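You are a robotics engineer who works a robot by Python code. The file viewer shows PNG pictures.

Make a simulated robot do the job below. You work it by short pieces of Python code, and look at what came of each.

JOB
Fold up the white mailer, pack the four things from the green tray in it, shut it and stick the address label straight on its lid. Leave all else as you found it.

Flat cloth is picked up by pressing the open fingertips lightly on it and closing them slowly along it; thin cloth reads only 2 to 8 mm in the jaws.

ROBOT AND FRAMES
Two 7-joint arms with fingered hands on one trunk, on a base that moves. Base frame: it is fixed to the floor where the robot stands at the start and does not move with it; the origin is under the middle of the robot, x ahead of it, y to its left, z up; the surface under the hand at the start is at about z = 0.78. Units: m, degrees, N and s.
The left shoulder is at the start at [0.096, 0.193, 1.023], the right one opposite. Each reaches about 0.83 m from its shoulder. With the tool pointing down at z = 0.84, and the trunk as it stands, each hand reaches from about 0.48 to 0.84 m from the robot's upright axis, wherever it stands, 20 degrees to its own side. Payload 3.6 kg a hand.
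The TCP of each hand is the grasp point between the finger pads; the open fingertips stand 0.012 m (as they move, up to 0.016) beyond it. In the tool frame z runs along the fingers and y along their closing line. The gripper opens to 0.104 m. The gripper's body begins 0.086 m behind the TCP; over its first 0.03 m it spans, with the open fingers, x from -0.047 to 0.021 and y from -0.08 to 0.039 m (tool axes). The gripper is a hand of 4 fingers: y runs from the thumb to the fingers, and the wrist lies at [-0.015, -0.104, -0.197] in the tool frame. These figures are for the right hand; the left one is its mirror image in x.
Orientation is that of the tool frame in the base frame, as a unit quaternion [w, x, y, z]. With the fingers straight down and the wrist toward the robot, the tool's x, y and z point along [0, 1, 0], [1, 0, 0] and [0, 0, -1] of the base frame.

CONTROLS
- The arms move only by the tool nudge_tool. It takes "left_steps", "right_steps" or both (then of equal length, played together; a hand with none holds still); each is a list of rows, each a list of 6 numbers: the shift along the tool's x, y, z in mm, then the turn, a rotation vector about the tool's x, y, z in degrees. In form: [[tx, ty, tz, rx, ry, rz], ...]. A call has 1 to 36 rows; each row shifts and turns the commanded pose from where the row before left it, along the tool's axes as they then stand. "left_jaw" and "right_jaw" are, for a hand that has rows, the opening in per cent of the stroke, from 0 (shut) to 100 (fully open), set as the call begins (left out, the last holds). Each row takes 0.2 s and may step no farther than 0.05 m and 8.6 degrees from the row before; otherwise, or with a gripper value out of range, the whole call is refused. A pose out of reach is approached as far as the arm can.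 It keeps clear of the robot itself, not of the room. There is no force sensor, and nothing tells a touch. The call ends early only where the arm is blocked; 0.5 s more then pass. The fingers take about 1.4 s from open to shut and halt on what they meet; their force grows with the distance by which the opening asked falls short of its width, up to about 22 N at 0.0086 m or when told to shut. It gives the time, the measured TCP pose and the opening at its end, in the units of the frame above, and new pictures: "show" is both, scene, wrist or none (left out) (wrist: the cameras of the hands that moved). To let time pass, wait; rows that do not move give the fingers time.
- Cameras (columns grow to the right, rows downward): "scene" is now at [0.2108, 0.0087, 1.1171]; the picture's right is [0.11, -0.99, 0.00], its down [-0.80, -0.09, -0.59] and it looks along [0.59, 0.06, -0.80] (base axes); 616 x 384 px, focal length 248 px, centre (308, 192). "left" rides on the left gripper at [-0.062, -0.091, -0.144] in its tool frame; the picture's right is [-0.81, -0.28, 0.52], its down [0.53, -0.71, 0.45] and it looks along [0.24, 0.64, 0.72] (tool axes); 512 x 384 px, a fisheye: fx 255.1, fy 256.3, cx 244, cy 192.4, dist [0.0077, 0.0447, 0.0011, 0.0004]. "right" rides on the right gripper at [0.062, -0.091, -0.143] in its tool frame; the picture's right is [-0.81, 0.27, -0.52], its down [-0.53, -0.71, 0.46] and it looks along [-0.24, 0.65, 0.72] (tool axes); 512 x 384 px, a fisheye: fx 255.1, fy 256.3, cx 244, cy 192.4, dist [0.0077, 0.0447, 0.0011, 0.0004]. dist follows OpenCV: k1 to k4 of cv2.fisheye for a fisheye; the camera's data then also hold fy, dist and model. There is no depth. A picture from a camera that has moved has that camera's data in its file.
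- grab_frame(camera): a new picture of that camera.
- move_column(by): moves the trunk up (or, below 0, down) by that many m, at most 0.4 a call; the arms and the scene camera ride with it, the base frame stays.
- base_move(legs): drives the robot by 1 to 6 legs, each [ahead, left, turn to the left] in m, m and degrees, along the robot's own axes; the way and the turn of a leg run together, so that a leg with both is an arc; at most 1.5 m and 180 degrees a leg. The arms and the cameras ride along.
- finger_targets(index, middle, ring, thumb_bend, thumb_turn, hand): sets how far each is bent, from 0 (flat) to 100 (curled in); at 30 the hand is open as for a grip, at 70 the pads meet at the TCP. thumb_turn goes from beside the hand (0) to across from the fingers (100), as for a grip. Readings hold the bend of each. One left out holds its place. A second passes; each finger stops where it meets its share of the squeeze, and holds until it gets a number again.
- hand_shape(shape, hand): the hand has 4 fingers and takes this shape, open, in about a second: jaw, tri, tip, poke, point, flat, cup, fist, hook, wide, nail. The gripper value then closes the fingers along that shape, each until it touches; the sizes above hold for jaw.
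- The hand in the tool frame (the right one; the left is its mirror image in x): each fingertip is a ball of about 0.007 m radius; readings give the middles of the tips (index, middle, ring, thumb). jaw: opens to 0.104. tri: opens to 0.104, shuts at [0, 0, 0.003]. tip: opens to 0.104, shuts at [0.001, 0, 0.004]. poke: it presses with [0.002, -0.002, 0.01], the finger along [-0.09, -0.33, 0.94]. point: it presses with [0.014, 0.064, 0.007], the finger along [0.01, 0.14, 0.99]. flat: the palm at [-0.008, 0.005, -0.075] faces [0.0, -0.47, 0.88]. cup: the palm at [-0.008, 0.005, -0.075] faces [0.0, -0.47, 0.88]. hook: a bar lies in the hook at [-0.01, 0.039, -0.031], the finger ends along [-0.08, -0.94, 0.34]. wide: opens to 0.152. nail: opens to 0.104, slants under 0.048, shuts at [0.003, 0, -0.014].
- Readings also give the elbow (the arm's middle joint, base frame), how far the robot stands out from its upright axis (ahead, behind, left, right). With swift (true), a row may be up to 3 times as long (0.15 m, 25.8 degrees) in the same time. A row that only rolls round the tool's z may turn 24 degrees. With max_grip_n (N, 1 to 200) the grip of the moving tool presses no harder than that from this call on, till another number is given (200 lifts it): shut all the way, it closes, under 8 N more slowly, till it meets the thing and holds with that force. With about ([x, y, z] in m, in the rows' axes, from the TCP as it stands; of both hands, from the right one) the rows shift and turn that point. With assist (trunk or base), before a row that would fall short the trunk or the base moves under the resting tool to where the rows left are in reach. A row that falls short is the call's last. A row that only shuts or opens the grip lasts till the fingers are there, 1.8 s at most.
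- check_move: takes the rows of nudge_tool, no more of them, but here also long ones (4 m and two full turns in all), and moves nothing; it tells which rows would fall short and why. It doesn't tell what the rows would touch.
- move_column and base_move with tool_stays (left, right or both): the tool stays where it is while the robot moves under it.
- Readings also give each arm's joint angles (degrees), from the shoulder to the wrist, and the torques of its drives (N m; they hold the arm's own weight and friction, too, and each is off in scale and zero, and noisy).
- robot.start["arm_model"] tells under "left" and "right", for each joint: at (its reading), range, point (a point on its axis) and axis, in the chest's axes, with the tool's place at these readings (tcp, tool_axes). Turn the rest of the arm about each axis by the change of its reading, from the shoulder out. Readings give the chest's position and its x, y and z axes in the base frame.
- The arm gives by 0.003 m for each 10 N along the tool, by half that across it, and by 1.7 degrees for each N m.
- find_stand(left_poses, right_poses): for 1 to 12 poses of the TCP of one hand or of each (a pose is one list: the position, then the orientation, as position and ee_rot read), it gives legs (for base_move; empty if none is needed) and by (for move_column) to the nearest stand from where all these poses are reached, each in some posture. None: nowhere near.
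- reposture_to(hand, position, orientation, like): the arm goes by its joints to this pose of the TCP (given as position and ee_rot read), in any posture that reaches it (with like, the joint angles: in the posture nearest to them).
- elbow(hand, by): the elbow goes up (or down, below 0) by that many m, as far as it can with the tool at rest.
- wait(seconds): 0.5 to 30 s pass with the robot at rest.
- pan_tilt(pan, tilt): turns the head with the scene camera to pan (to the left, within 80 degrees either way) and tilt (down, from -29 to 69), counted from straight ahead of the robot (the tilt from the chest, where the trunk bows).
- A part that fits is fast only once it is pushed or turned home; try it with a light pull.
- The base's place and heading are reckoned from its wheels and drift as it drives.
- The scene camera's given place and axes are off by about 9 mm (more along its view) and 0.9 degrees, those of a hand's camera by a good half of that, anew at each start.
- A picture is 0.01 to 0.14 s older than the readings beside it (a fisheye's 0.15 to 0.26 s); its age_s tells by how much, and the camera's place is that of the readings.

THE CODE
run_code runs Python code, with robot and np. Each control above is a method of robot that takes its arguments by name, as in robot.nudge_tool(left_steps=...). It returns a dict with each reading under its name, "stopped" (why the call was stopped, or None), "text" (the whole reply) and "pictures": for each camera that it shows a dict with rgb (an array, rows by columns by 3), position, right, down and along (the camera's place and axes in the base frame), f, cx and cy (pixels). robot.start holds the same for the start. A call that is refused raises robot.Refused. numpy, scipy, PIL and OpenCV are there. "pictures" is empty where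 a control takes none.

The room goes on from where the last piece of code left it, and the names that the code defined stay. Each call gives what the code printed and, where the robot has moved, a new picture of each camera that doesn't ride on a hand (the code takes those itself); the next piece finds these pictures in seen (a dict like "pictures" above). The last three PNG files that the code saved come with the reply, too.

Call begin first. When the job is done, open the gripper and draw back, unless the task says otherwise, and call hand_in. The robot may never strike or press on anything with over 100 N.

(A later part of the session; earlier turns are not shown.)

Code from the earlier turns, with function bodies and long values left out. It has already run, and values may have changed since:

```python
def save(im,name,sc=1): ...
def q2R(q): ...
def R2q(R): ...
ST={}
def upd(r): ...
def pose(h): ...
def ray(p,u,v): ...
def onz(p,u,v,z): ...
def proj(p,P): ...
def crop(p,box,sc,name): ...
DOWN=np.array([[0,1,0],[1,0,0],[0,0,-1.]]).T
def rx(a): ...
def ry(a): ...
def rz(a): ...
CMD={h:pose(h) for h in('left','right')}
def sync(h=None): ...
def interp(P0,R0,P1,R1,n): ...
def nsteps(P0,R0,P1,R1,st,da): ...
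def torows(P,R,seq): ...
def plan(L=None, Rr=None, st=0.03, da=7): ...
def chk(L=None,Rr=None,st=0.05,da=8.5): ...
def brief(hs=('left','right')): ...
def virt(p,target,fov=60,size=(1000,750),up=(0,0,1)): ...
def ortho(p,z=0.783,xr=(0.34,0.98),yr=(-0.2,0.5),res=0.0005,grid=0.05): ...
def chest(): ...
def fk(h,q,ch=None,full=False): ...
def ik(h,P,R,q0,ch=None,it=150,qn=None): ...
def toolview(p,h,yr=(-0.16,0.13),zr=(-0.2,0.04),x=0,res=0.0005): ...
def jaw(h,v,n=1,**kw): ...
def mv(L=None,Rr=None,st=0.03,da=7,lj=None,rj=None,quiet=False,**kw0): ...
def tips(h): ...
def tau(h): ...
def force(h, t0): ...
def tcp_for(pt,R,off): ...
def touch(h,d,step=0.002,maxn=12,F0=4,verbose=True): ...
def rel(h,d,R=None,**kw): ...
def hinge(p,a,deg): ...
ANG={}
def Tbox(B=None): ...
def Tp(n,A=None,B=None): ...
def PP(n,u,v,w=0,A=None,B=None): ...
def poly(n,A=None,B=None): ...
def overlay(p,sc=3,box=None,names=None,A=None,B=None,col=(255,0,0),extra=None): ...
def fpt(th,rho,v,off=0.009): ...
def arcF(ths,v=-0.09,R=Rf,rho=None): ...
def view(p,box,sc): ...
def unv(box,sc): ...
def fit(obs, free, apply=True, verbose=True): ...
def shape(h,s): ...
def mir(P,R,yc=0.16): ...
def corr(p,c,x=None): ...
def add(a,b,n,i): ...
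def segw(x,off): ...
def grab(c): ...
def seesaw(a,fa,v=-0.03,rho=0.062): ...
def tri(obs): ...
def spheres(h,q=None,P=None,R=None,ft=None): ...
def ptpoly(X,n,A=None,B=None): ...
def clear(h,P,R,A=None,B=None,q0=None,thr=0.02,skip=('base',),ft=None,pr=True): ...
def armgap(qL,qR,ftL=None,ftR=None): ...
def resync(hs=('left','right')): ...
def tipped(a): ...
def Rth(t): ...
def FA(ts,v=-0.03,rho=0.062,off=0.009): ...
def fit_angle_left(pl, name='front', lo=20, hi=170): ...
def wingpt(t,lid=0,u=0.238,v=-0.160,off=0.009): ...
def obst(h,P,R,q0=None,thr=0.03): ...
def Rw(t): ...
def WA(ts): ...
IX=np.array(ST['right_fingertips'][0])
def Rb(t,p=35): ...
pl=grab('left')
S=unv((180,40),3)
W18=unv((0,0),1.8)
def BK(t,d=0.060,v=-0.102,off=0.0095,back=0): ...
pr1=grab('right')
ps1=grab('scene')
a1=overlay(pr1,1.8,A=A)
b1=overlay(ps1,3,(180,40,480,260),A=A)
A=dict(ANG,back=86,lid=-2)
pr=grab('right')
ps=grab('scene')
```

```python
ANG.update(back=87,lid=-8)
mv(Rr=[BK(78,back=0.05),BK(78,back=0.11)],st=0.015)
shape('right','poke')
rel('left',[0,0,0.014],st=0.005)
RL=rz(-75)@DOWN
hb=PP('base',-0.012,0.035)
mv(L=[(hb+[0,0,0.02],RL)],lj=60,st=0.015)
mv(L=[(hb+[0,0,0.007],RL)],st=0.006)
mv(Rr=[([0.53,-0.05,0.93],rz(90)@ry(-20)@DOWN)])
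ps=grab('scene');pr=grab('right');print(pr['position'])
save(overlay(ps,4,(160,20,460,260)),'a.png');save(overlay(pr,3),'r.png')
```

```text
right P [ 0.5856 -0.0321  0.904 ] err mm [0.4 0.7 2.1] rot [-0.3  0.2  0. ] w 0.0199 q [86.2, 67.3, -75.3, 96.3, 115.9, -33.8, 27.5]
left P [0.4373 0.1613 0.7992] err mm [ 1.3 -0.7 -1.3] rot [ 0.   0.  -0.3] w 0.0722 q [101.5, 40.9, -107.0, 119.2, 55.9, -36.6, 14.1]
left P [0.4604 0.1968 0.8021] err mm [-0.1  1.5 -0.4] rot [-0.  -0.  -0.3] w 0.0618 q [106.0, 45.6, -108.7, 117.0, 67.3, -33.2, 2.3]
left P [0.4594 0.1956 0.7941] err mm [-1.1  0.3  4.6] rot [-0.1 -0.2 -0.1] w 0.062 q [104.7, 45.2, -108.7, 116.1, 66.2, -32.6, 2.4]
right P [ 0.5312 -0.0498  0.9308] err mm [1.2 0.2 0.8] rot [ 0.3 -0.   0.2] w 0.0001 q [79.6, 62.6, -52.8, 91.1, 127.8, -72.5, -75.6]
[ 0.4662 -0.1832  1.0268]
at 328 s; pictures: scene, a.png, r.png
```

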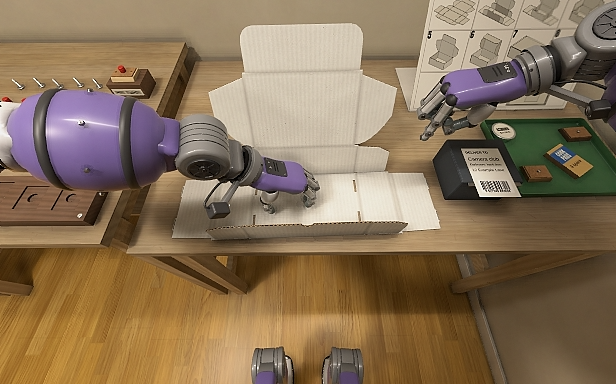

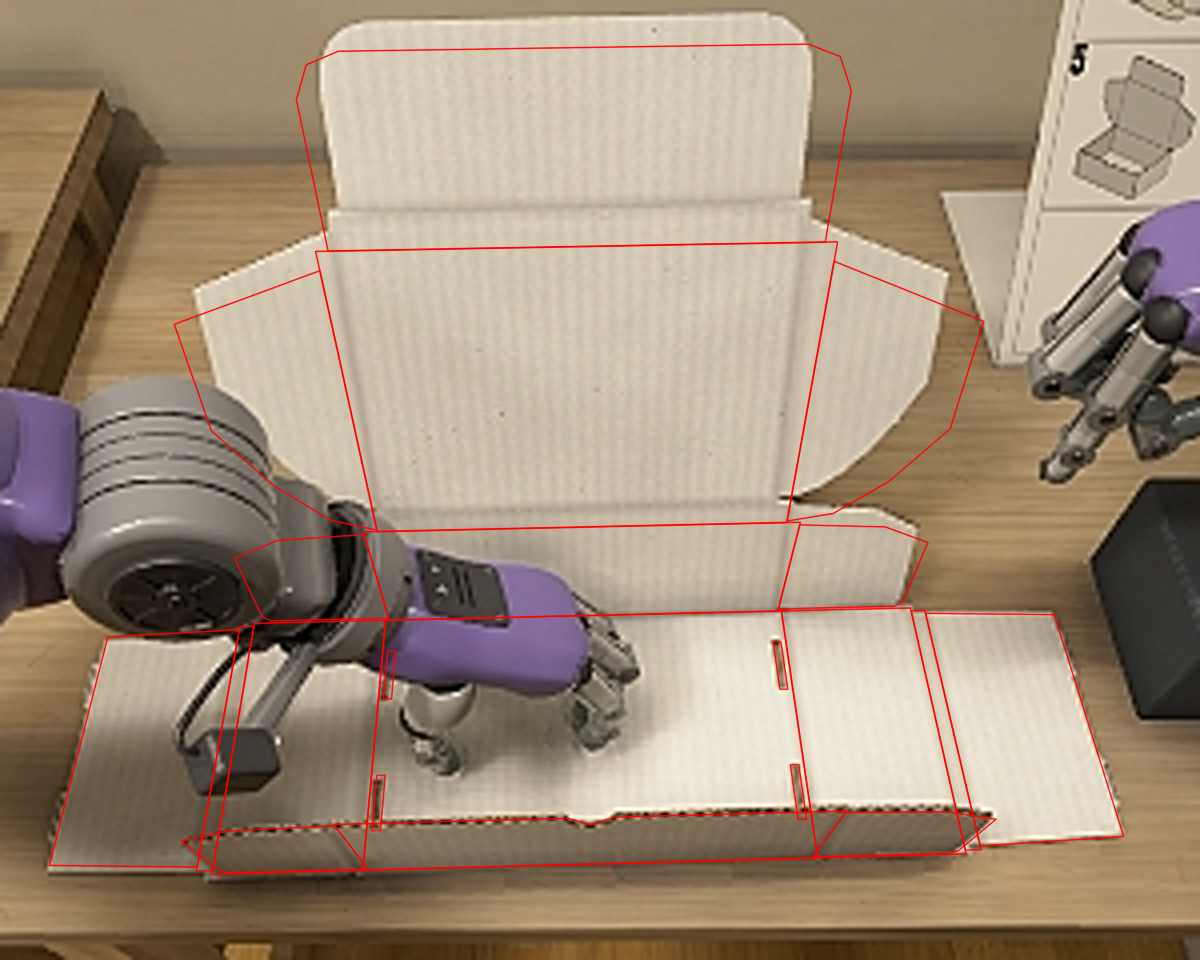

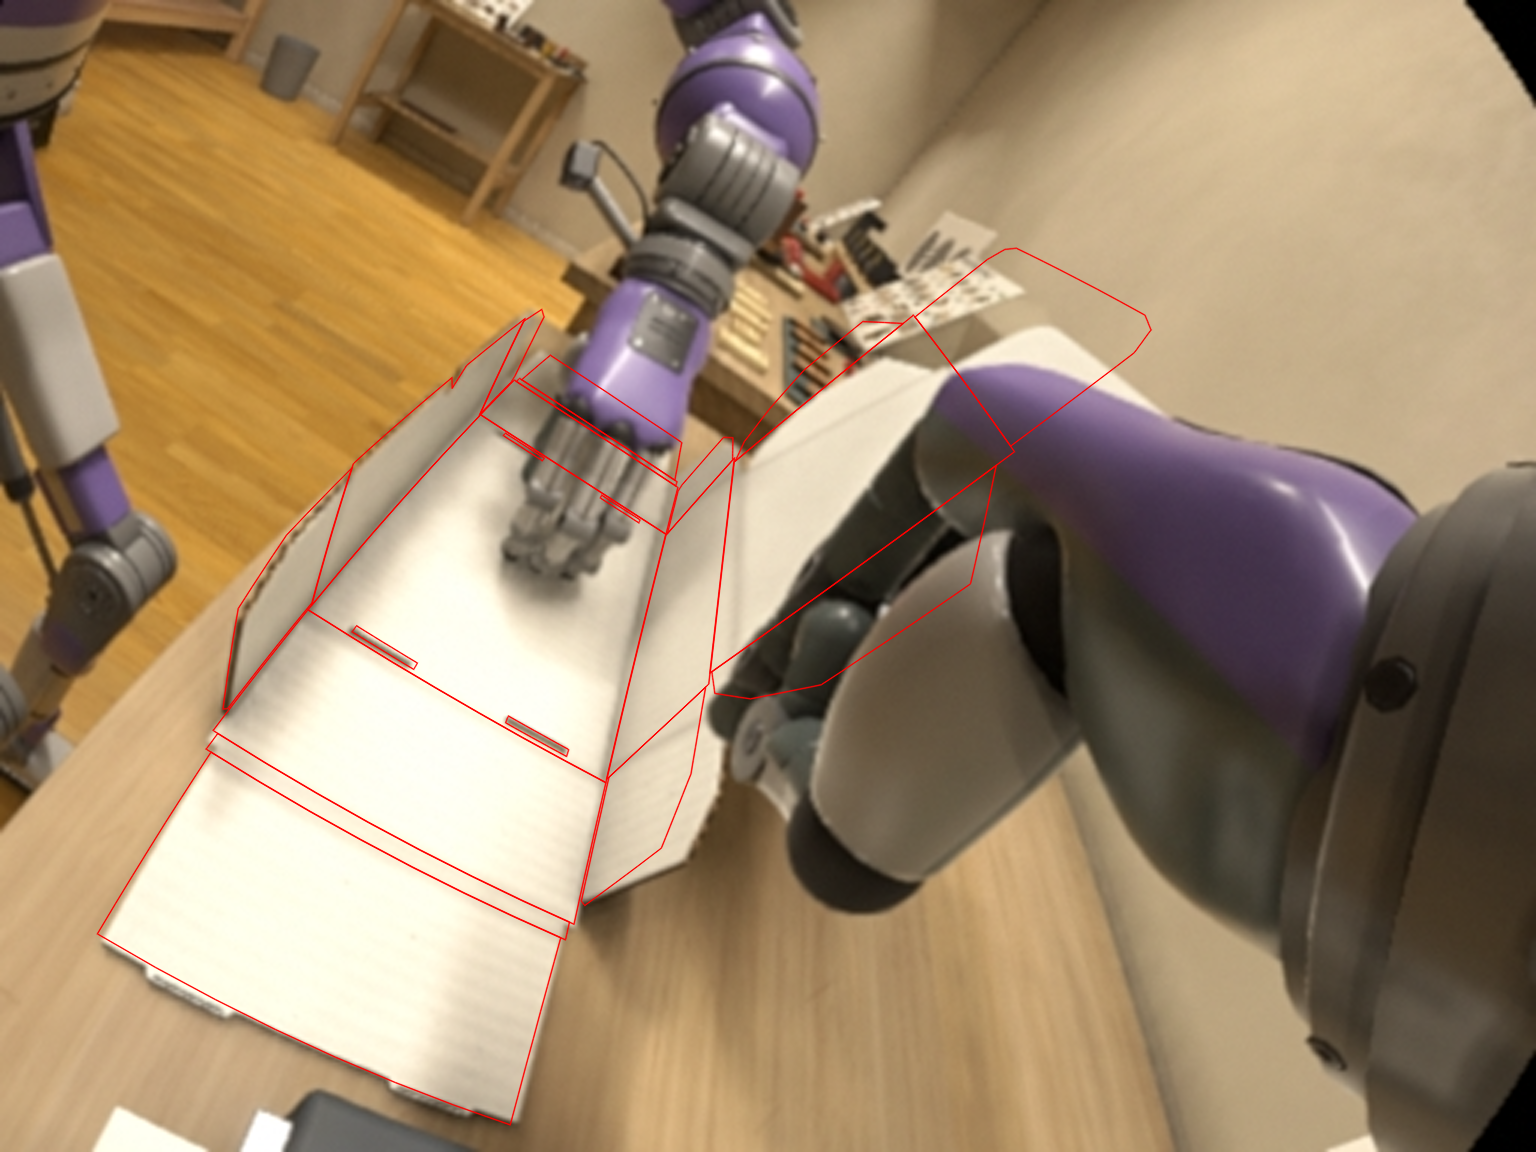

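```python
S=unv((160,20),4);W3=unv((0,0),3)
ANG.update(back=78,lid=-10,bearR=0)
fit([(ps,'lid',.295,.105,S(328,211)),(ps,'lid',.295,-.105,S(811,199)),(ps,'wingL',.265,.171,S(195,291)),(ps,'lid',.15,-.105,S(779,497)),(ps,'bearR',.132,-.183,S(917,526)),(pr,'bearR',.132,-.183,W3(690,858)),(pr,'bearR',.145,-.159,W3(722,790))],['back','lid'])
shape('right','jaw')
upd(robot.finger_targets(index=72,middle=67,ring=62,thumb_bend=50,hand='right'));upd(robot.wait(seconds=1))
print(ST['right_fingertips'])
hb=PP('base',-0.015,0.238)
def BK(t,d=0.060,v=-0.102,off=0.0095,back=0):
    R=Rb(np.interp(t,[48,90,130,160],[47,88,115,132]),np.interp(t,[48,90,120],[35,37,41]))
    return (tcp_for(PP('back',0.075+d,v,-off,A=dict(ANG,back=t)),R,IX)-R[:,2]*back,R)
q0=ST['right_joint angles']
for t in(78,110,130,145,155):
    A=dict(ANG,back=t-8*(t>80),lid=-5)
    q0,_=clear('right',*BK(t),A,thr=0.012,skip=(),q0=q0);qL,_=clear('left',hb+[0,0,0.012],RL,A,thr=0.02,skip=('inL','topL','sideL'));print(t,obst('right',*BK(t),q0),armgap(qL,q0))
chk(Rr=[BK(76,off=0.012,back=0.1),BK(76,off=0.012)]+[BK(t) for t in(90,110,130,140,150)]);chk(L=[(hb+[0,0,0.1],RL),(hb,RL)])
```

```text
{'back': 74.5188, 'lid': -5.1453} res px [0.7 2.1 1.5 1.2 1.2 2.3 3. ]
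[[0.0058, 0.0018, 0.0011], [-0.011, 0.0112, 0.0032], [-0.0274, 0.019, 0.0005], [0.0043, -0.0338, 0.0032]]
right ik 0.0000 [ 89.  59. -90. 102.  94. -18.  50.] {'palm-wingR': 6, 'thumb0-wingR': 10, 'index-back': -3, 'index-lid': 6, 'index-bearR': 1, 'index-wingR': 7, 'middle-back': 6, 'middle-bearR': 6}
left ik 0.0002 [ 109.   75. -113.  112.  110.  -35.  -59.] {}
78 {'ring-table': 24} (289, 'middle', 'thumb')
right ik 0.0000 [ 51.  62. -55. 114.  31.  -9.  78.] {'palm-wingR': 0, 'index-back': -4, 'index-lid': 5, 'index-bearR': 1, 'index-wingR': 6, 'middle-bearR': -3, 'middle-back': -3, 'ring-back': 11, 'ring-bearR': 5}
left ik 0.0002 [ 109.   75. -113.  112.  110.  -35.  -59.] {}
110 {'wrist-block': 28} (283, 'index', 'thumb')
right ik 0.0000 [ 28.  54. -35. 115.  13.  -2.  74.] {'palm-wingR': -3, 'thumb0-wingR': 9, 'index-back': -4, 'index-lid': 5, 'index-bearR': 1, 'index-wingR': 6, 'middle-bearR': -4, 'middle-back': -4, 'ring-back': 10, 'ring-bearR': 2}
left ik 0.0002 [ 109.   75. -113.  112.  110.  -35.  -59.] {}
130 {'wrist-block': 27, 'thumb-table': 28} (281, 'index', 'thumb')
right ik 0.0001 [ 19.  48. -29. 111.   7.   7.  68.] {'cuff-fearR': 8, 'palm-wingR': -1, 'thumb0-wingR': 3, 'index-back': -5, 'index-bearR': 1, 'index-wingR': 5, 'index-lid': 4, 'middle-bearR': -6, 'middle-back': -5, 'ring-back': 8, 'ring-bearR': 0, 'thumb-base': 10}
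left ik 0.0002 [ 109.   75. -113.  112.  110.  -35.  -59.] {'ring-bearL': 15}
145 {'middle-table': 29, 'ring-table': 24, 'thumb-table': 13} (281, 'index', 'thumb')
right ik 0.0000 [ 16.  44. -26. 108.   4.  15.  64.] {'cuff-fearR': 4, 'palm-fearR': 12, 'palm-wingR': 2, 'thumb0-wingR': -1, 'index-back': -5, 'index-bearR': 1, 'index-wingR': 5, 'index-lid': 4, 'middle-bearR': -7, 'middle-back': -6, 'ring-bearR': -2, 'ring-back': 7, 'thumb-base': -1, 'thumb-sideR': 3}
left ik 0.0002 [ 109.   75. -113.  112.  110.  -35.  -59.] {'middle-bearL': 18, 'ring-bearL': 12}
155 {'wrist-table': 12, 'cuff-table': 18, 'index-table': 27, 'middle-table': 22, 'ring-table': 18, 'thumb-table': 1} (281, 'index', 'thumb')
every row is in reach
right fingertips at the last pose, as now bent (base frame): [[0.499, 0.057, 0.819], [0.516, 0.049, 0.812], [0.528, 0.037, 0.809], [0.472, 0.056, 0.795]]
every row is in reach
left fingertips at the last pose, as now bent (base frame): [[0.454, 0.36, 0.778], [0.471, 0.364, 0.778], [0.487, 0.368, 0.782], [0.44, 0.437, 0.779]]
at 331 s; pictures: scene
```

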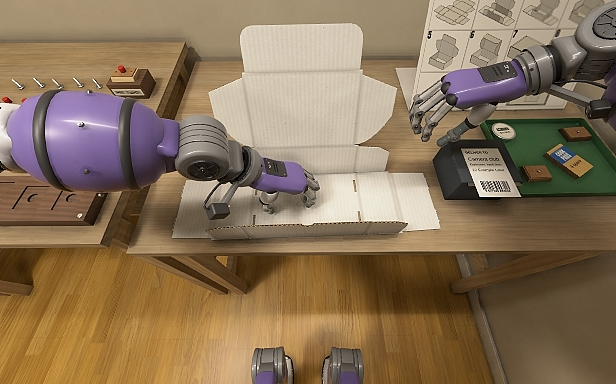

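```python
def BK(t,d=0.061,v=-0.102,off=0.0095,back=0):
    R=Rb(np.interp(t,[48,90,130,160],[47,88,113,126]),np.interp(t,[48,90,120],[35,37,41]))
    return (tcp_for(PP('back',0.075+d,v,-off,A=dict(ANG,back=t)),R,IX)-R[:,2]*back,R)
rel('left',[0,0,0.014],st=0.005)
mv(L=[(hb+[0,0,0.03],RL)],lj=30)
mv(L=[(hb+[0,0,0.005],RL)],st=0.006);print(ST['left_elbow'])
mv(Rr=[BK(72,off=0.016,back=0.12),BK(72,off=0.016,back=0.06)])
mv(Rr=[BK(72,off=0.016)],st=0.012)
mv(Rr=[BK(t) for t in(80,90,105,120,132,139,145)],st=0.008)
A=dict(ANG,back=137,lid=0)
pr1=grab('right');ps1=grab('scene');pl1=grab('left');print(ST['right_fingertips'])
mv(Rr=[BK(t) for t in(132,120,108,96,85,72)],st=0.01)
A2=dict(ANG,back=86,lid=-3)
pr=grab('right');ps=grab('scene');pl=grab('left')
save(np.hstack([overlay(pr1,1.8,A=A),overlay(pr,1.8,A=A2)]),'r.png');save(np.hstack([overlay(pl1,1.8,A=A),overlay(pl,1.8,A=A2)]),'l.png');save(np.hstack([overlay(ps1,3,(180,40,480,260),A=A),overlay(ps,3,(180,40,480,260),A=A2)]),'a.png')
```

```text
left P [0.4596 0.1962 0.8034] err mm [-0.9  0.9 -0.1] rot [ 0.1  0.  -0.2] w 0.0622 q [105.8, 45.7, -108.1, 117.4, 67.1, -33.9, 2.6]
left P [0.4531 0.3969 0.8123] err mm [ 2.4 -1.2 -0.2] rot [-0.  -0.  -0.2] w 0.0326 q [107.1, 76.4, -108.0, 112.9, 109.4, -38.2, -57.3]
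left P [0.4513 0.3975 0.7951] err mm [ 0.6 -0.6  7.6] rot [ 0.1 -0.1 -0.2] w 0.0338 q [107.9, 74.8, -112.0, 111.3, 110.3, -35.1, -59.2]
[0.2336, 0.6443, 1.1357]
right P [0.5913 0.0067 0.869 ] err mm [-1.2 -0.9  0.2] rot [ 0.2 -0.2 -0.2] w 0.0214 q [87.7, 60.5, -78.9, 93.5, 110.5, -34.0, 36.2]
right P [0.5791 0.0554 0.8344] err mm [ 0.1 -0.2 -1.1] rot [ 0.1 -0.1  0.1] w 0.0214 q [86.2, 55.9, -83.2, 95.8, 99.9, -26.9, 46.2]
right P [0.5037 0.052  0.8223] err mm [ 0.9 -0.9  2.1] rot [ 0.2 -0.4  0.1] w 0.0266 q [21.9, 50.9, -31.3, 112.5, 14.2, 3.9, 65.2]
[[0.0072, 0.0074, 0.0028], [-0.0102, 0.0129, 0.0042], [-0.0265, 0.0183, 0.0004], [0.0019, -0.0343, 0.0036]]
right P [0.5731 0.0553 0.8371] err mm [ 0.3 -0.1 -0.4] rot [-0.   0.3  0.4] w 0.0209 q [96.0, 56.6, -96.3, 97.0, 106.6, -22.0, 44.2]
at 347 s; pictures: scene, r.png, l.png, a.png
```

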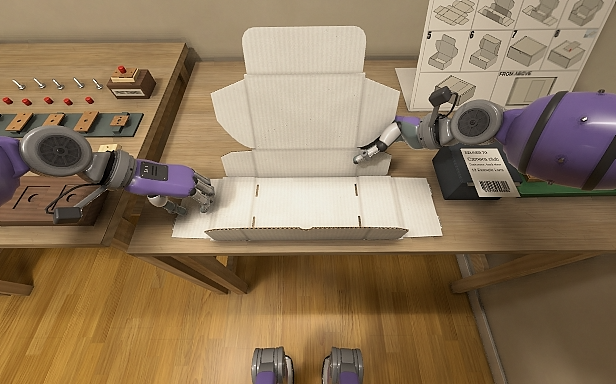

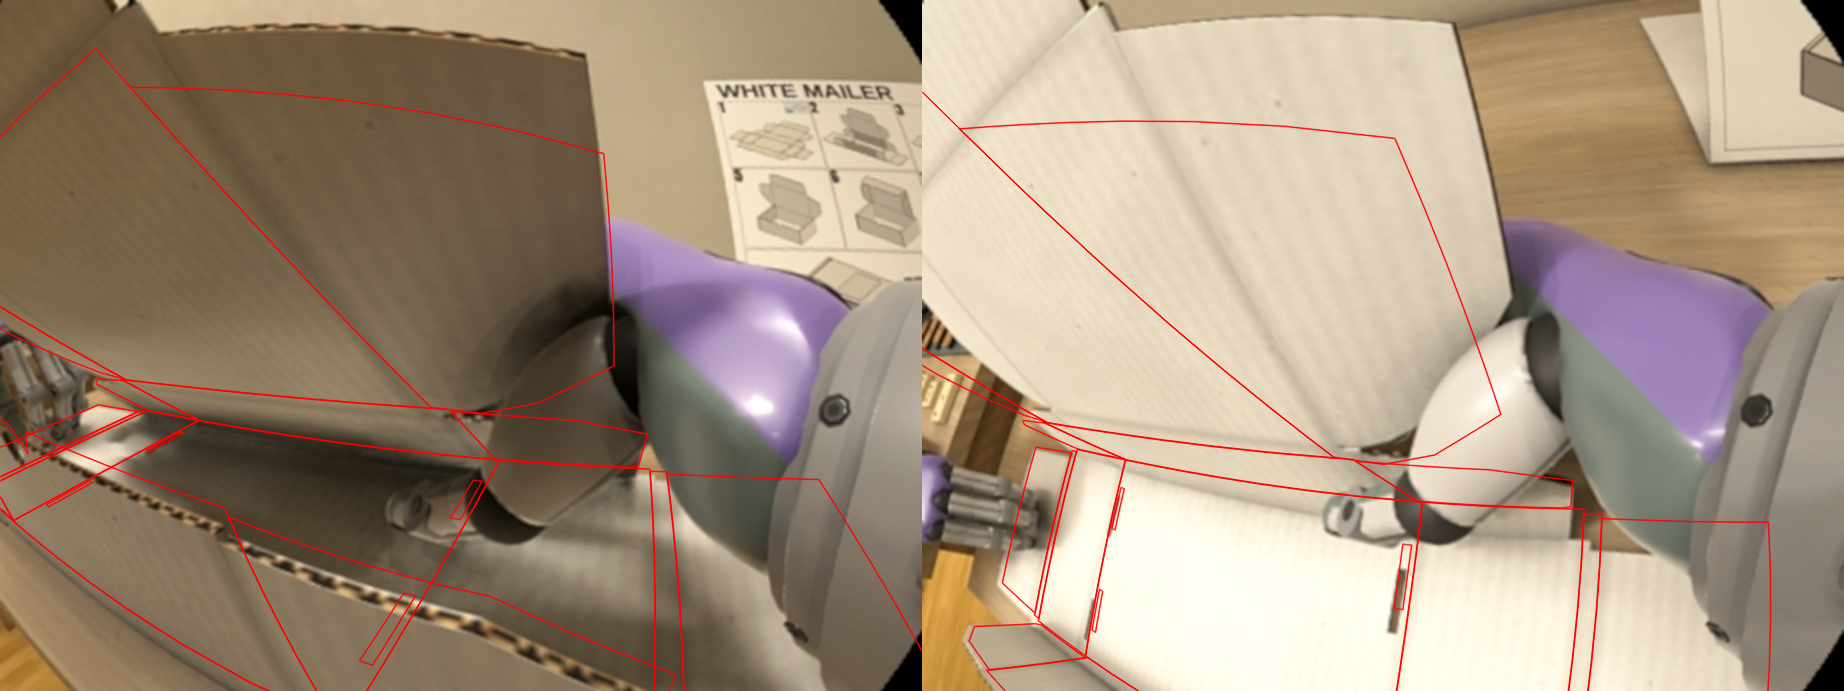

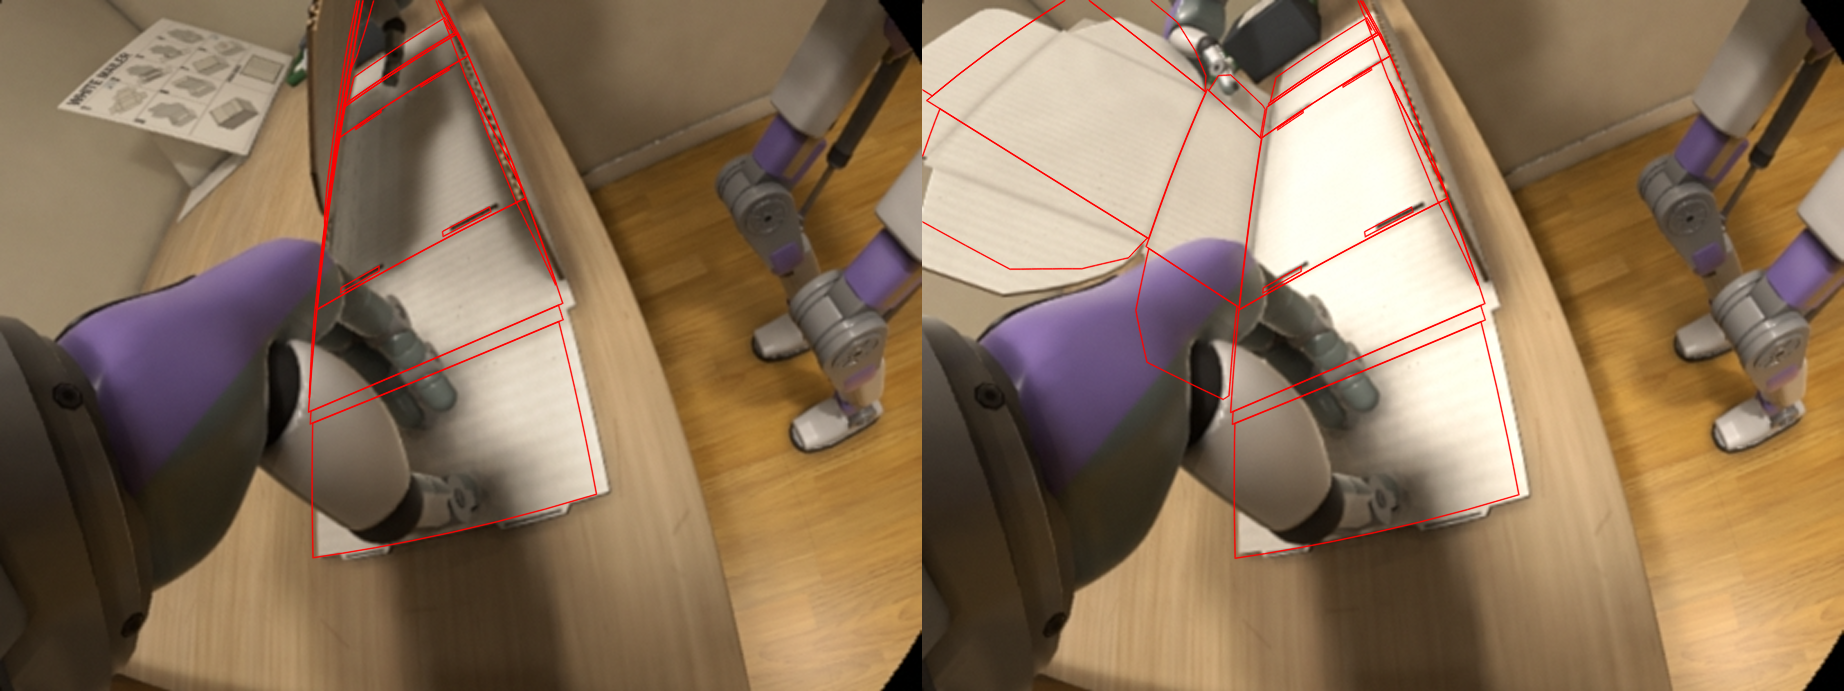

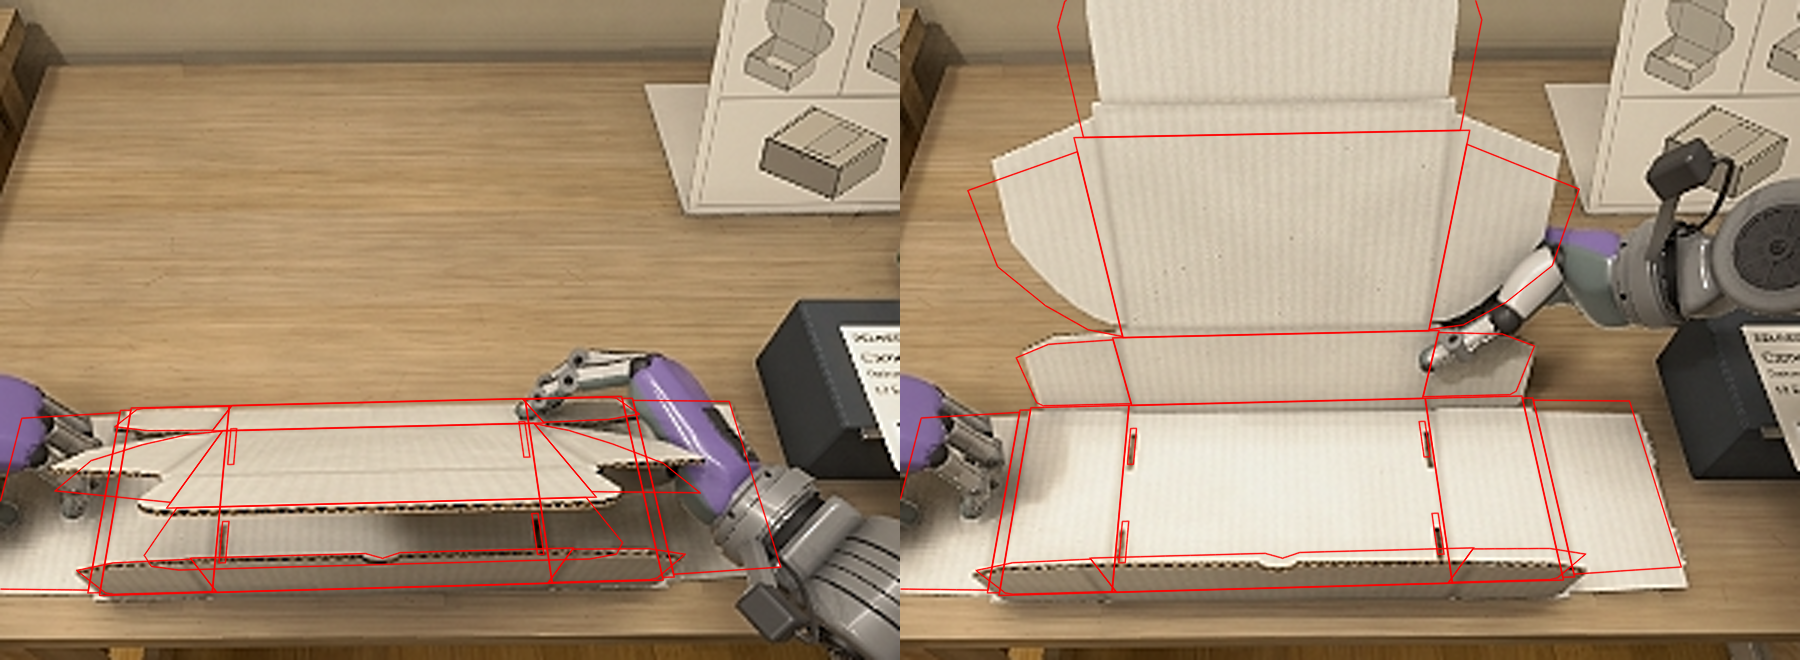

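```python
S=unv((180,40),3)
ANG.update(back=130,lid=-2)
fit([(ps1,'wingL',.265,.171,S(52,467)),(ps1,'wingR',.265,-.171,S(706,462)),(ps1,'lid',.295,.105,S(161,472)),(ps1,'lid',.295,-.105,S(597,468)),(pr1,'lid',.295,-.105,W18(134,3)),(pr1,'wingR',.265,-.171,W18(587,54)),(pr1,'lid',.15,-.105,W18(447,413)),
(ps1,'fearL',-.132,.183,S(76,572)),(ps1,'fearR',-.132,-.183,S(680,560)),(ps1,'base',-.023,-.109,S(537,516)),(ps1,'base',-.023,.109,S(225,524)),(pl1,'inL',-.068,.271,W18(608,491)),(pl1,'base',-.054,.109,W18(497,206)),(pl1,'base',.023,.109,W18(383,266))],['x','y','yaw','back','lid','front'],apply=False)
ANG.update(back=76,lid=-5)
fit([(ps,'wingL',.265,.171,S(93,159)),(ps,'wingR',.265,-.171,S(659,156)),(ps,'lid',.295,.105,S(193,102)),(ps,'lid',.295,-.105,S(555,98)),(pr,'lid',.295,-.105,W18(178,4)),(pr,'wingR',.265,-.171,W18(531,22)),(pr,'lid',.15,-.105,W18(418,448)),(ps,'lid',.15,-.105,S(532,322)),(ps,'lid',.15,.105,S(217,330)),
(ps,'fearL',-.132,.183,S(77,573)),(ps,'fearR',-.132,-.183,S(685,573)),(ps,'inR',-.068,-.271,S(788,586)),(ps,'inR',.068,-.271,S(740,414)),(ps,'base',.054,-.109,S(525,433)),(ps,'base',.054,.109,S(234,435)),(pl,'inL',-.068,.271,W18(607,495)),(pl,'base',-.054,.109,W18(501,205)),(pl,'base',.023,.109,W18(386,263)),(pr,'base',.054,-.109,W18(479,570)),(pr,'base',.023,-.109,W18(471,632))],['x','y','yaw','back','lid','front'])
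print(ST['right_fingertips'])
```

```text
{'x': 0.4678, 'y': 0.1606, 'yaw': 1.3847, 'back': 136.1404, 'lid': -6.7097, 'front': 88.7706} res px [ 1.4  4.5  1.5  0.5 11.   1.2 12.5  0.6  1.7  2.   1.1  1.8  0.3  1.2]
{'x': 0.4647, 'y': 0.1608, 'yaw': 0.7872, 'back': 74.2282, 'lid': -6.0011, 'front': 87.6412} res px [1.2 2.8 0.9 1.9 1.3 2.9 2.  2.2 3.1 1.9 1.2 1.2 1.8 0.3 0.3 0.4 0.1 0.8 2.7 1.1]
[[0.0055, 0.002, 0.0018], [-0.0104, 0.0107, 0.0044], [-0.0265, 0.0183, 0.0004], [-0.0012, -0.0324, 0.0041]]
at 347 s; pictures: none, as the robot has not moved
```

```python
mv(Rr=[BK(74,off=0.012,back=0.03),BK(76,off=0.014,back=0.11)],st=0.012)
ps=grab('scene');pl=grab('left')
save(overlay(ps,4,(160,20,460,260)),'a.png');save(overlay(pl,2.5),'l.png')
```

```text
right P [ 0.5807 -0.0338  0.8986] err mm [-0.4  1.  -1.9] rot [0.2 0.  0. ] w 0.0212 q [96.0, 68.9, -87.3, 97.6, 120.8, -31.2, 27.3]
at 350 s; pictures: scene, a.png, l.png
```

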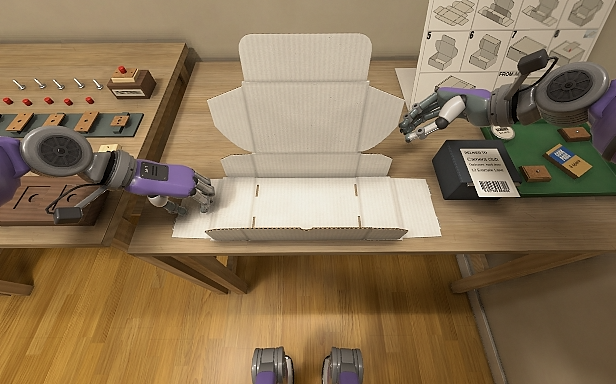

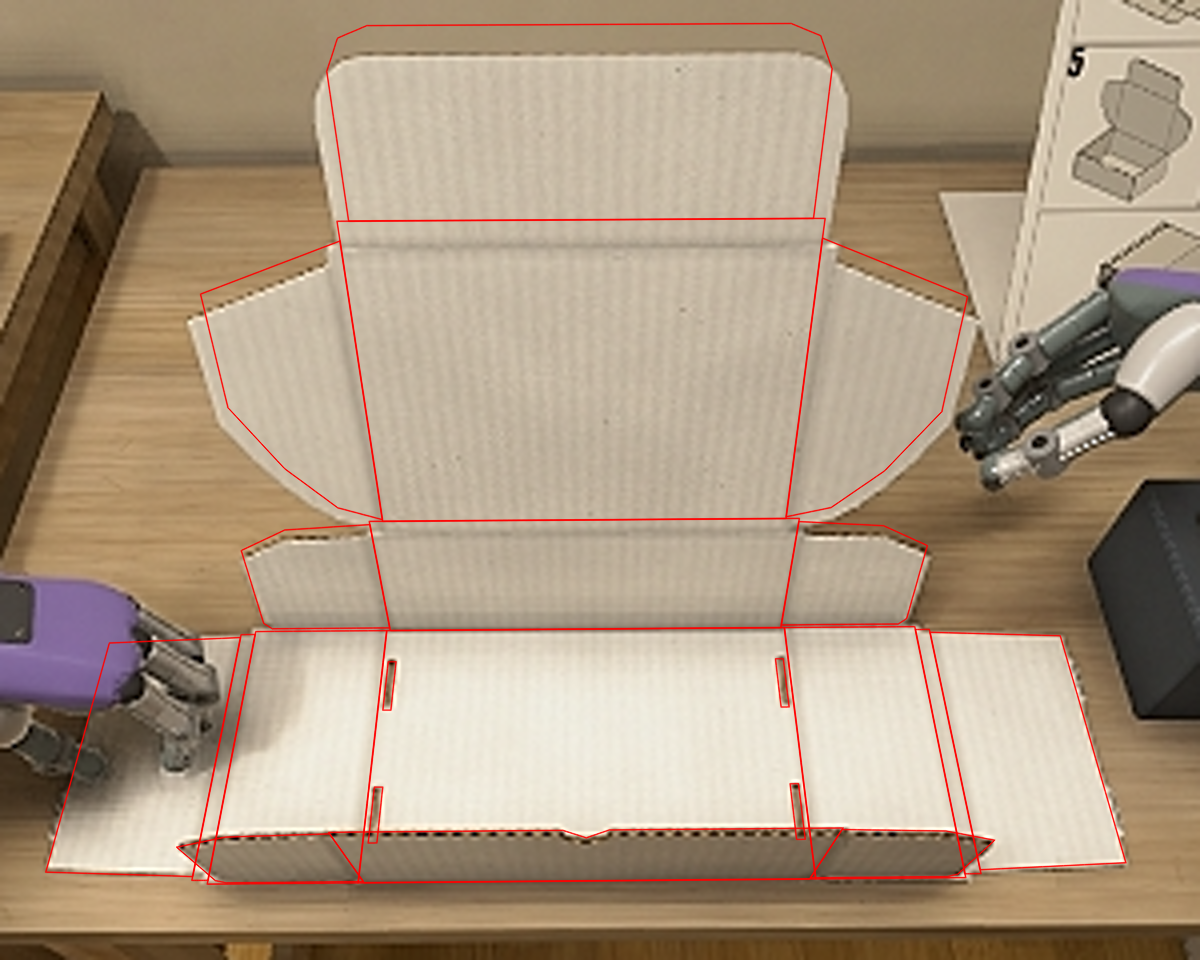

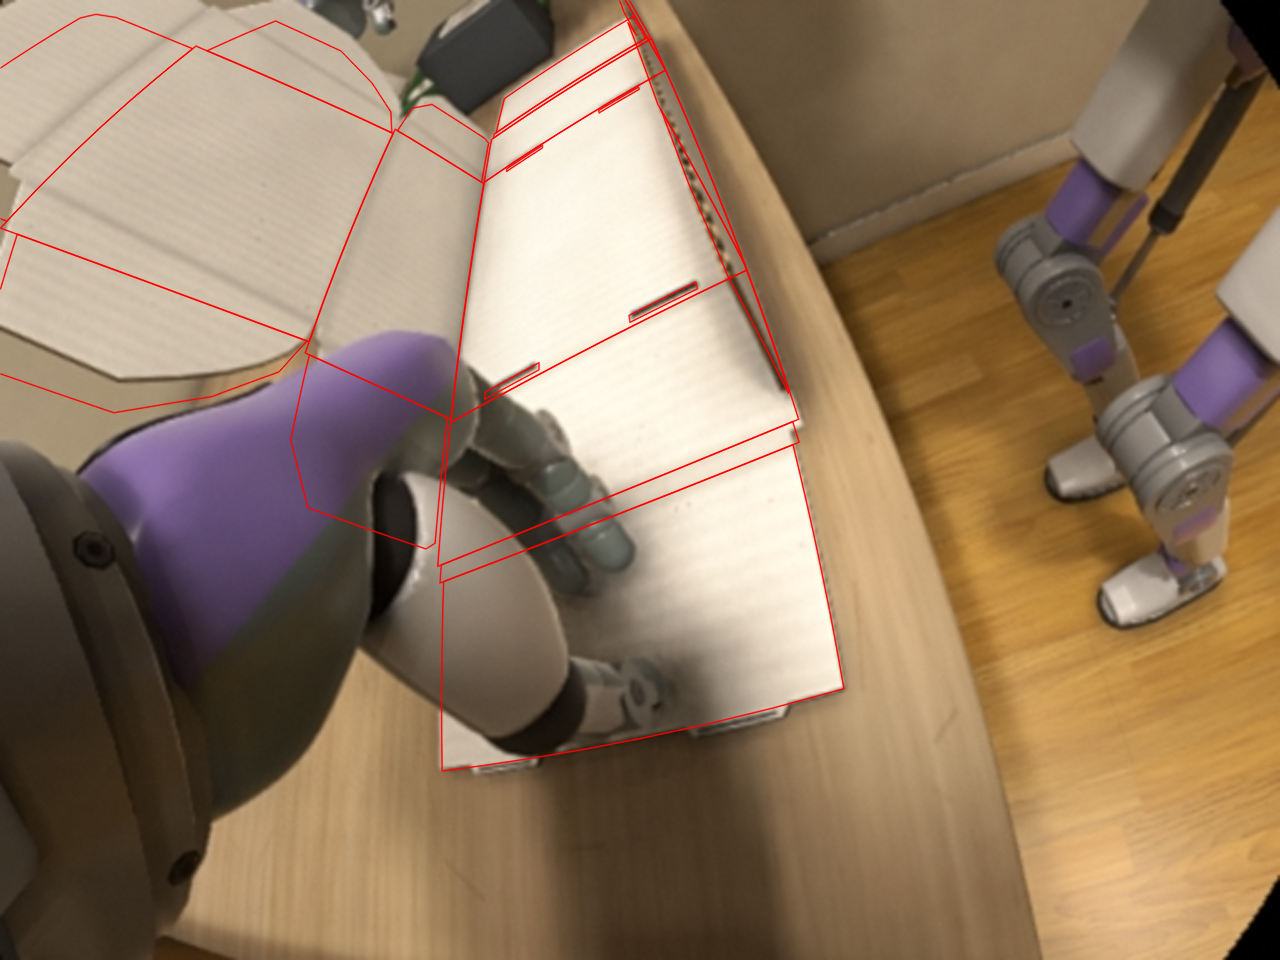

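```python
ANG.update(back=82,lid=-4)
for t in(152,):
    A=dict(ANG,back=t-12,lid=-3);q0,_=clear('right',*BK(t),A,thr=0.012,skip=(),q0=[21.9,50.9,-31.3,112.5,14.2,3.9,65.2]);print(obst('right',*BK(t),q0))
mv(Rr=[BK(80,off=0.016,back=0.1),BK(80,off=0.016,back=0.06)])
mv(Rr=[BK(80,off=0.016)],st=0.012)
mv(Rr=[BK(t) for t in(90,105,120,132,140,146,151)],st=0.008)
A=dict(ANG,back=140,lid=-3)
pl1=grab('left');pr1=grab('right')
mv(Rr=[BK(t) for t in(140,130,120,108,96,84)],st=0.01)
mv(Rr=[BK(82,off=0.012,back=0.03),BK(82,off=0.016,back=0.11)],st=0.012)
ANG.update(back=87,lid=-3)
ps=grab('scene');pl=grab('left')
save(overlay(ps,4,(160,20,460,260)),'a.png');save(np.hstack([overlay(pl1,1.8,A=A),overlay(pl,1.8)]),'l.png');crop(pl,(170,260,350,330),9,'b.png')
```

```text
right ik 0.0000 [ 15.  47. -27. 113.  11.   7.  61.] {'cuff-fearR': 6, 'palm-wingR': 0, 'thumb0-wingR': 2, 'index-back': 0, 'index-lid': 5, 'index-bearR': 3, 'index-wingR': 6, 'middle-bearR': -5, 'middle-back': -5, 'ring-bearR': -7, 'ring-back': 6, 'thumb-base': 2, 'thumb-sideR': 4}
{'index-table': 30, 'middle-table': 23, 'ring-table': 19, 'thumb-table': 4}
right P [0.566  0.0064 0.8739] err mm [-2.3  1.   0.2] rot [-0.1  0.   0.2] w 0.0212 q [94.4, 67.1, -91.6, 103.5, 110.1, -19.9, 34.7]
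right P [0.5601 0.0529 0.8388] err mm [-0.3 -0.6  0. ] rot [-0.1  0.1  0. ] w 0.0212 q [99.2, 60.0, -104.4, 104.2, 88.4, -9.6, 58.0]
right P [0.4904 0.051  0.8192] err mm [ 2.7 -1.3  4.1] rot [ 0.2 -0.6 -0.2] w 0.0299 q [14.5, 46.5, -24.6, 113.6, -3.4, 6.0, 76.3]
right P [0.5497 0.0552 0.8392] err mm [-0.2  1.9 -1.5] rot [ 0.2 -0.2 -0.2] w 0.0062 q [94.9, 62.1, -101.1, 107.8, 60.6, -7.6, 80.7]
right P [ 0.5696 -0.0344  0.9033] err mm [-1.2  0.3 -0.8] rot [ 0.2 -0.  -0.1] w 0.013 q [141.5, 63.0, -147.8, 103.2, 10.6, 15.0, 146.0]
at 361 s; pictures: scene, a.png, l.png, b.png
```

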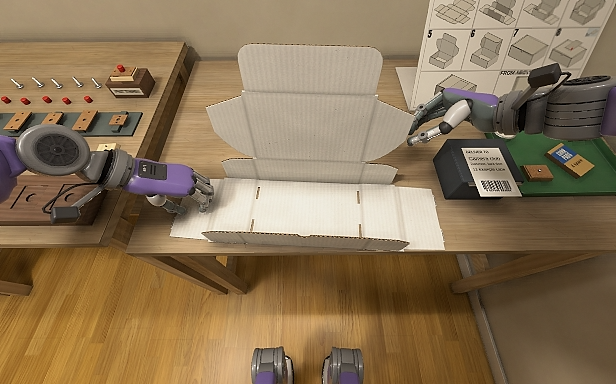

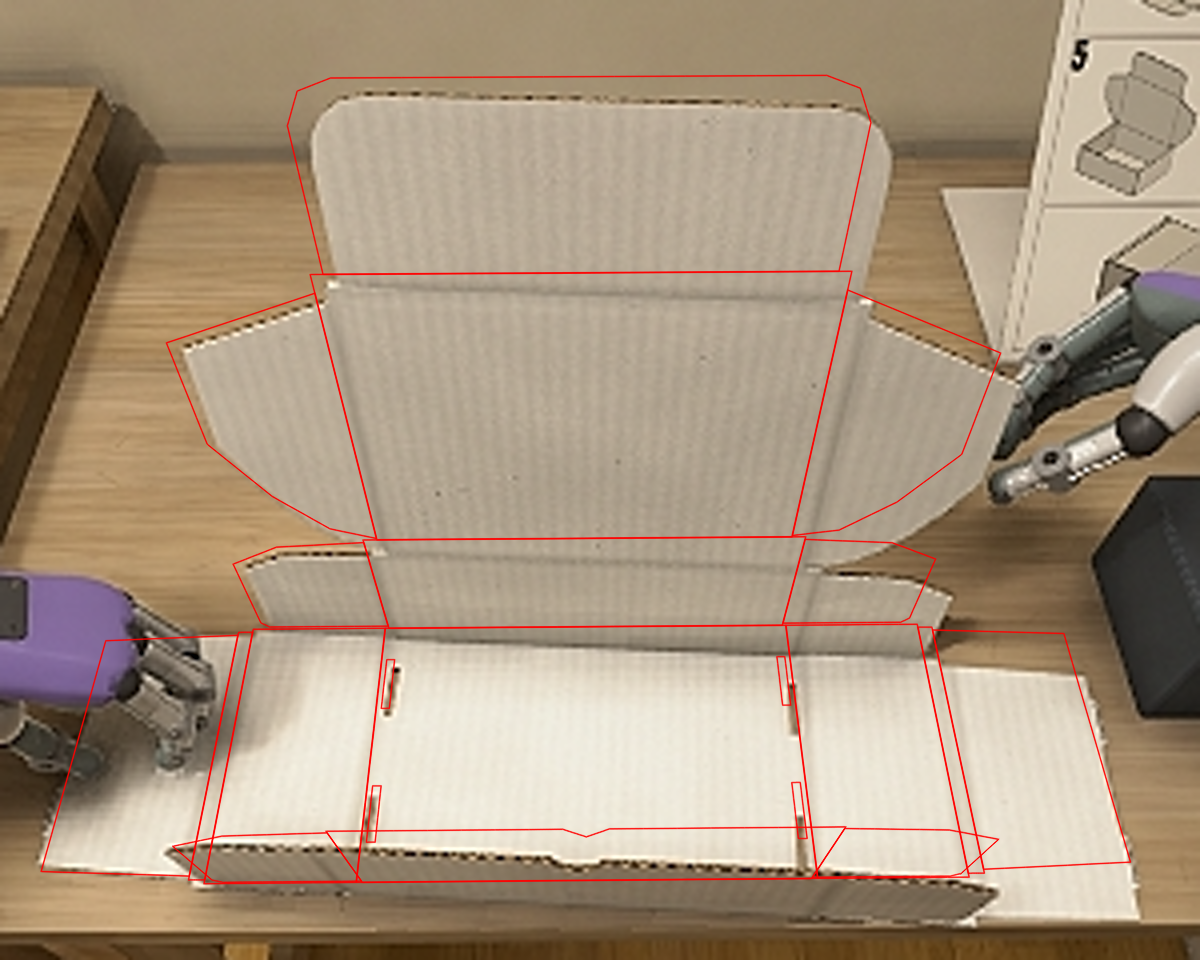

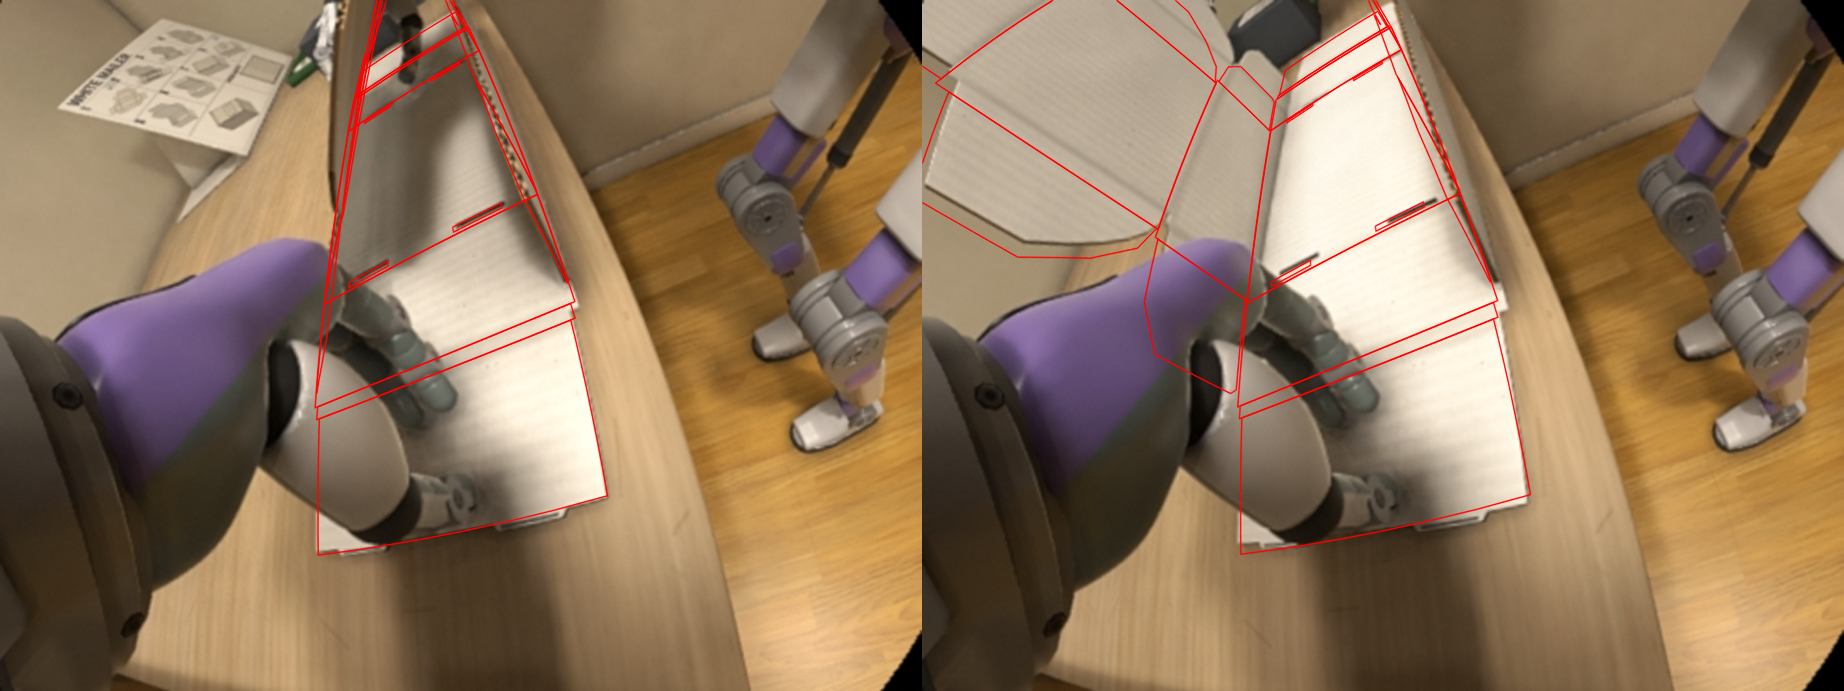

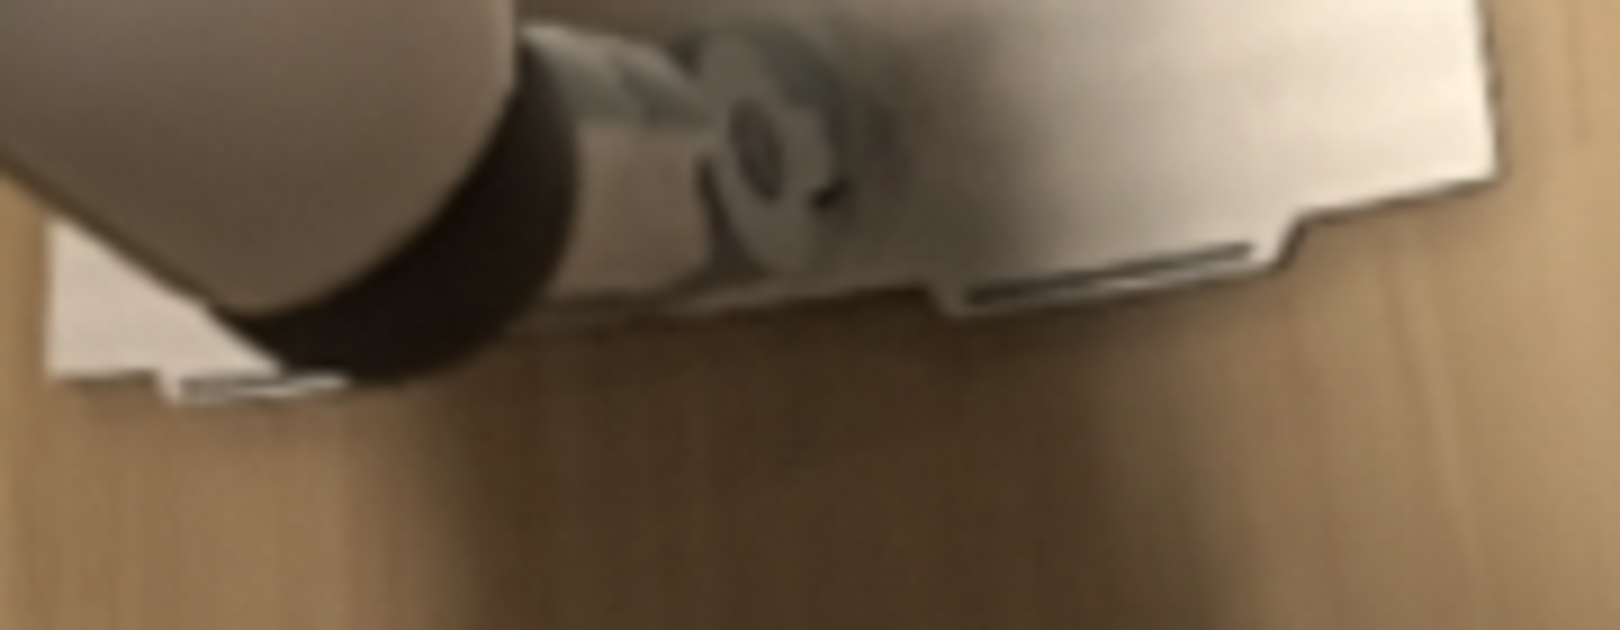

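```python
print(ST['right_fingertips'])
rel('right',[0,-0.03,0.03],st=0.015)
P,R=np.array([0.50,-0.10,0.98]),rz(70)@ry(-20)@DOWN
q,e=ik('right',P,R,[80,65,-60,100,120,-50,-55]);print(q,e)
mv(Rr=[([0.52,-0.10,0.98],None)])
try:
    r=upd(robot.reposture_to(hand='right',position=[float(x) for x in P],orientation=R2q(R),like=[float(x) for x in q]));CMD['right']=(P,R);brief()
except robot.Refused as e: print(e)
resync()
ps=grab('scene');pr=grab('right');pl=grab('left')
save(view(ps,(160,20,460,260),5),'a.png');save(pr['rgb'],'r.png',3)
```

```text
[[0.0052, -0.007, -0.0018], [-0.0103, 0.0113, 0.0039], [-0.0265, 0.0183, 0.0004], [-0.0016, -0.0336, 0.0029]]
right P [ 0.5707 -0.0644  0.9344] err mm [-0.1  0.3  0.3] rot [ 0.2 -0.  -0.1] w 0.013 q [147.5, 68.4, -147.9, 102.1, -10.2, 21.1, 165.8]
[ 77.2869  84.7698 -52.3164 108.3452 135.3718 -54.0648 -65.3918] 7.069823084614218e-05
NOTE ['right hand out of reach, approached as far as the arm can: row 1 (row 1: joint 3, 7 at its end (1 is at the shoulder); short by 0.009 m and 0.0 degrees)']
STOPPED None
right P [ 0.5598 -0.0728  0.9437] err mm [ 39.8  27.2 -36.3] rot [ 0.1 -0.1  0.4] w 0.013 q [150.2, 72.3, -147.4, 103.8, -19.5, 23.3, 173.3]
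left P [0.4527 0.3981 0.7962] err mm [2.  0.  8.7] rot [ 0.2 -0.1 -0.1] w 0.0294 q [106.1, 74.8, -109.9, 111.2, 109.4, -35.5, -58.6]
right P [ 0.5005 -0.0983  0.98  ] err mm [0.5 1.7 0. ] rot [ 0.1 -0.   0.1] w 0.013 q [76.5, 84.6, -52.4, 108.0, 135.7, -53.9, -66.2]
left resync mm [0.2 0.1 0.5] [-0.   -0.   -0.01]
right resync mm [-0.  -0.1 -0.4] [0.   0.01 0.01]
at 368 s; pictures: scene, a.png, r.png
```

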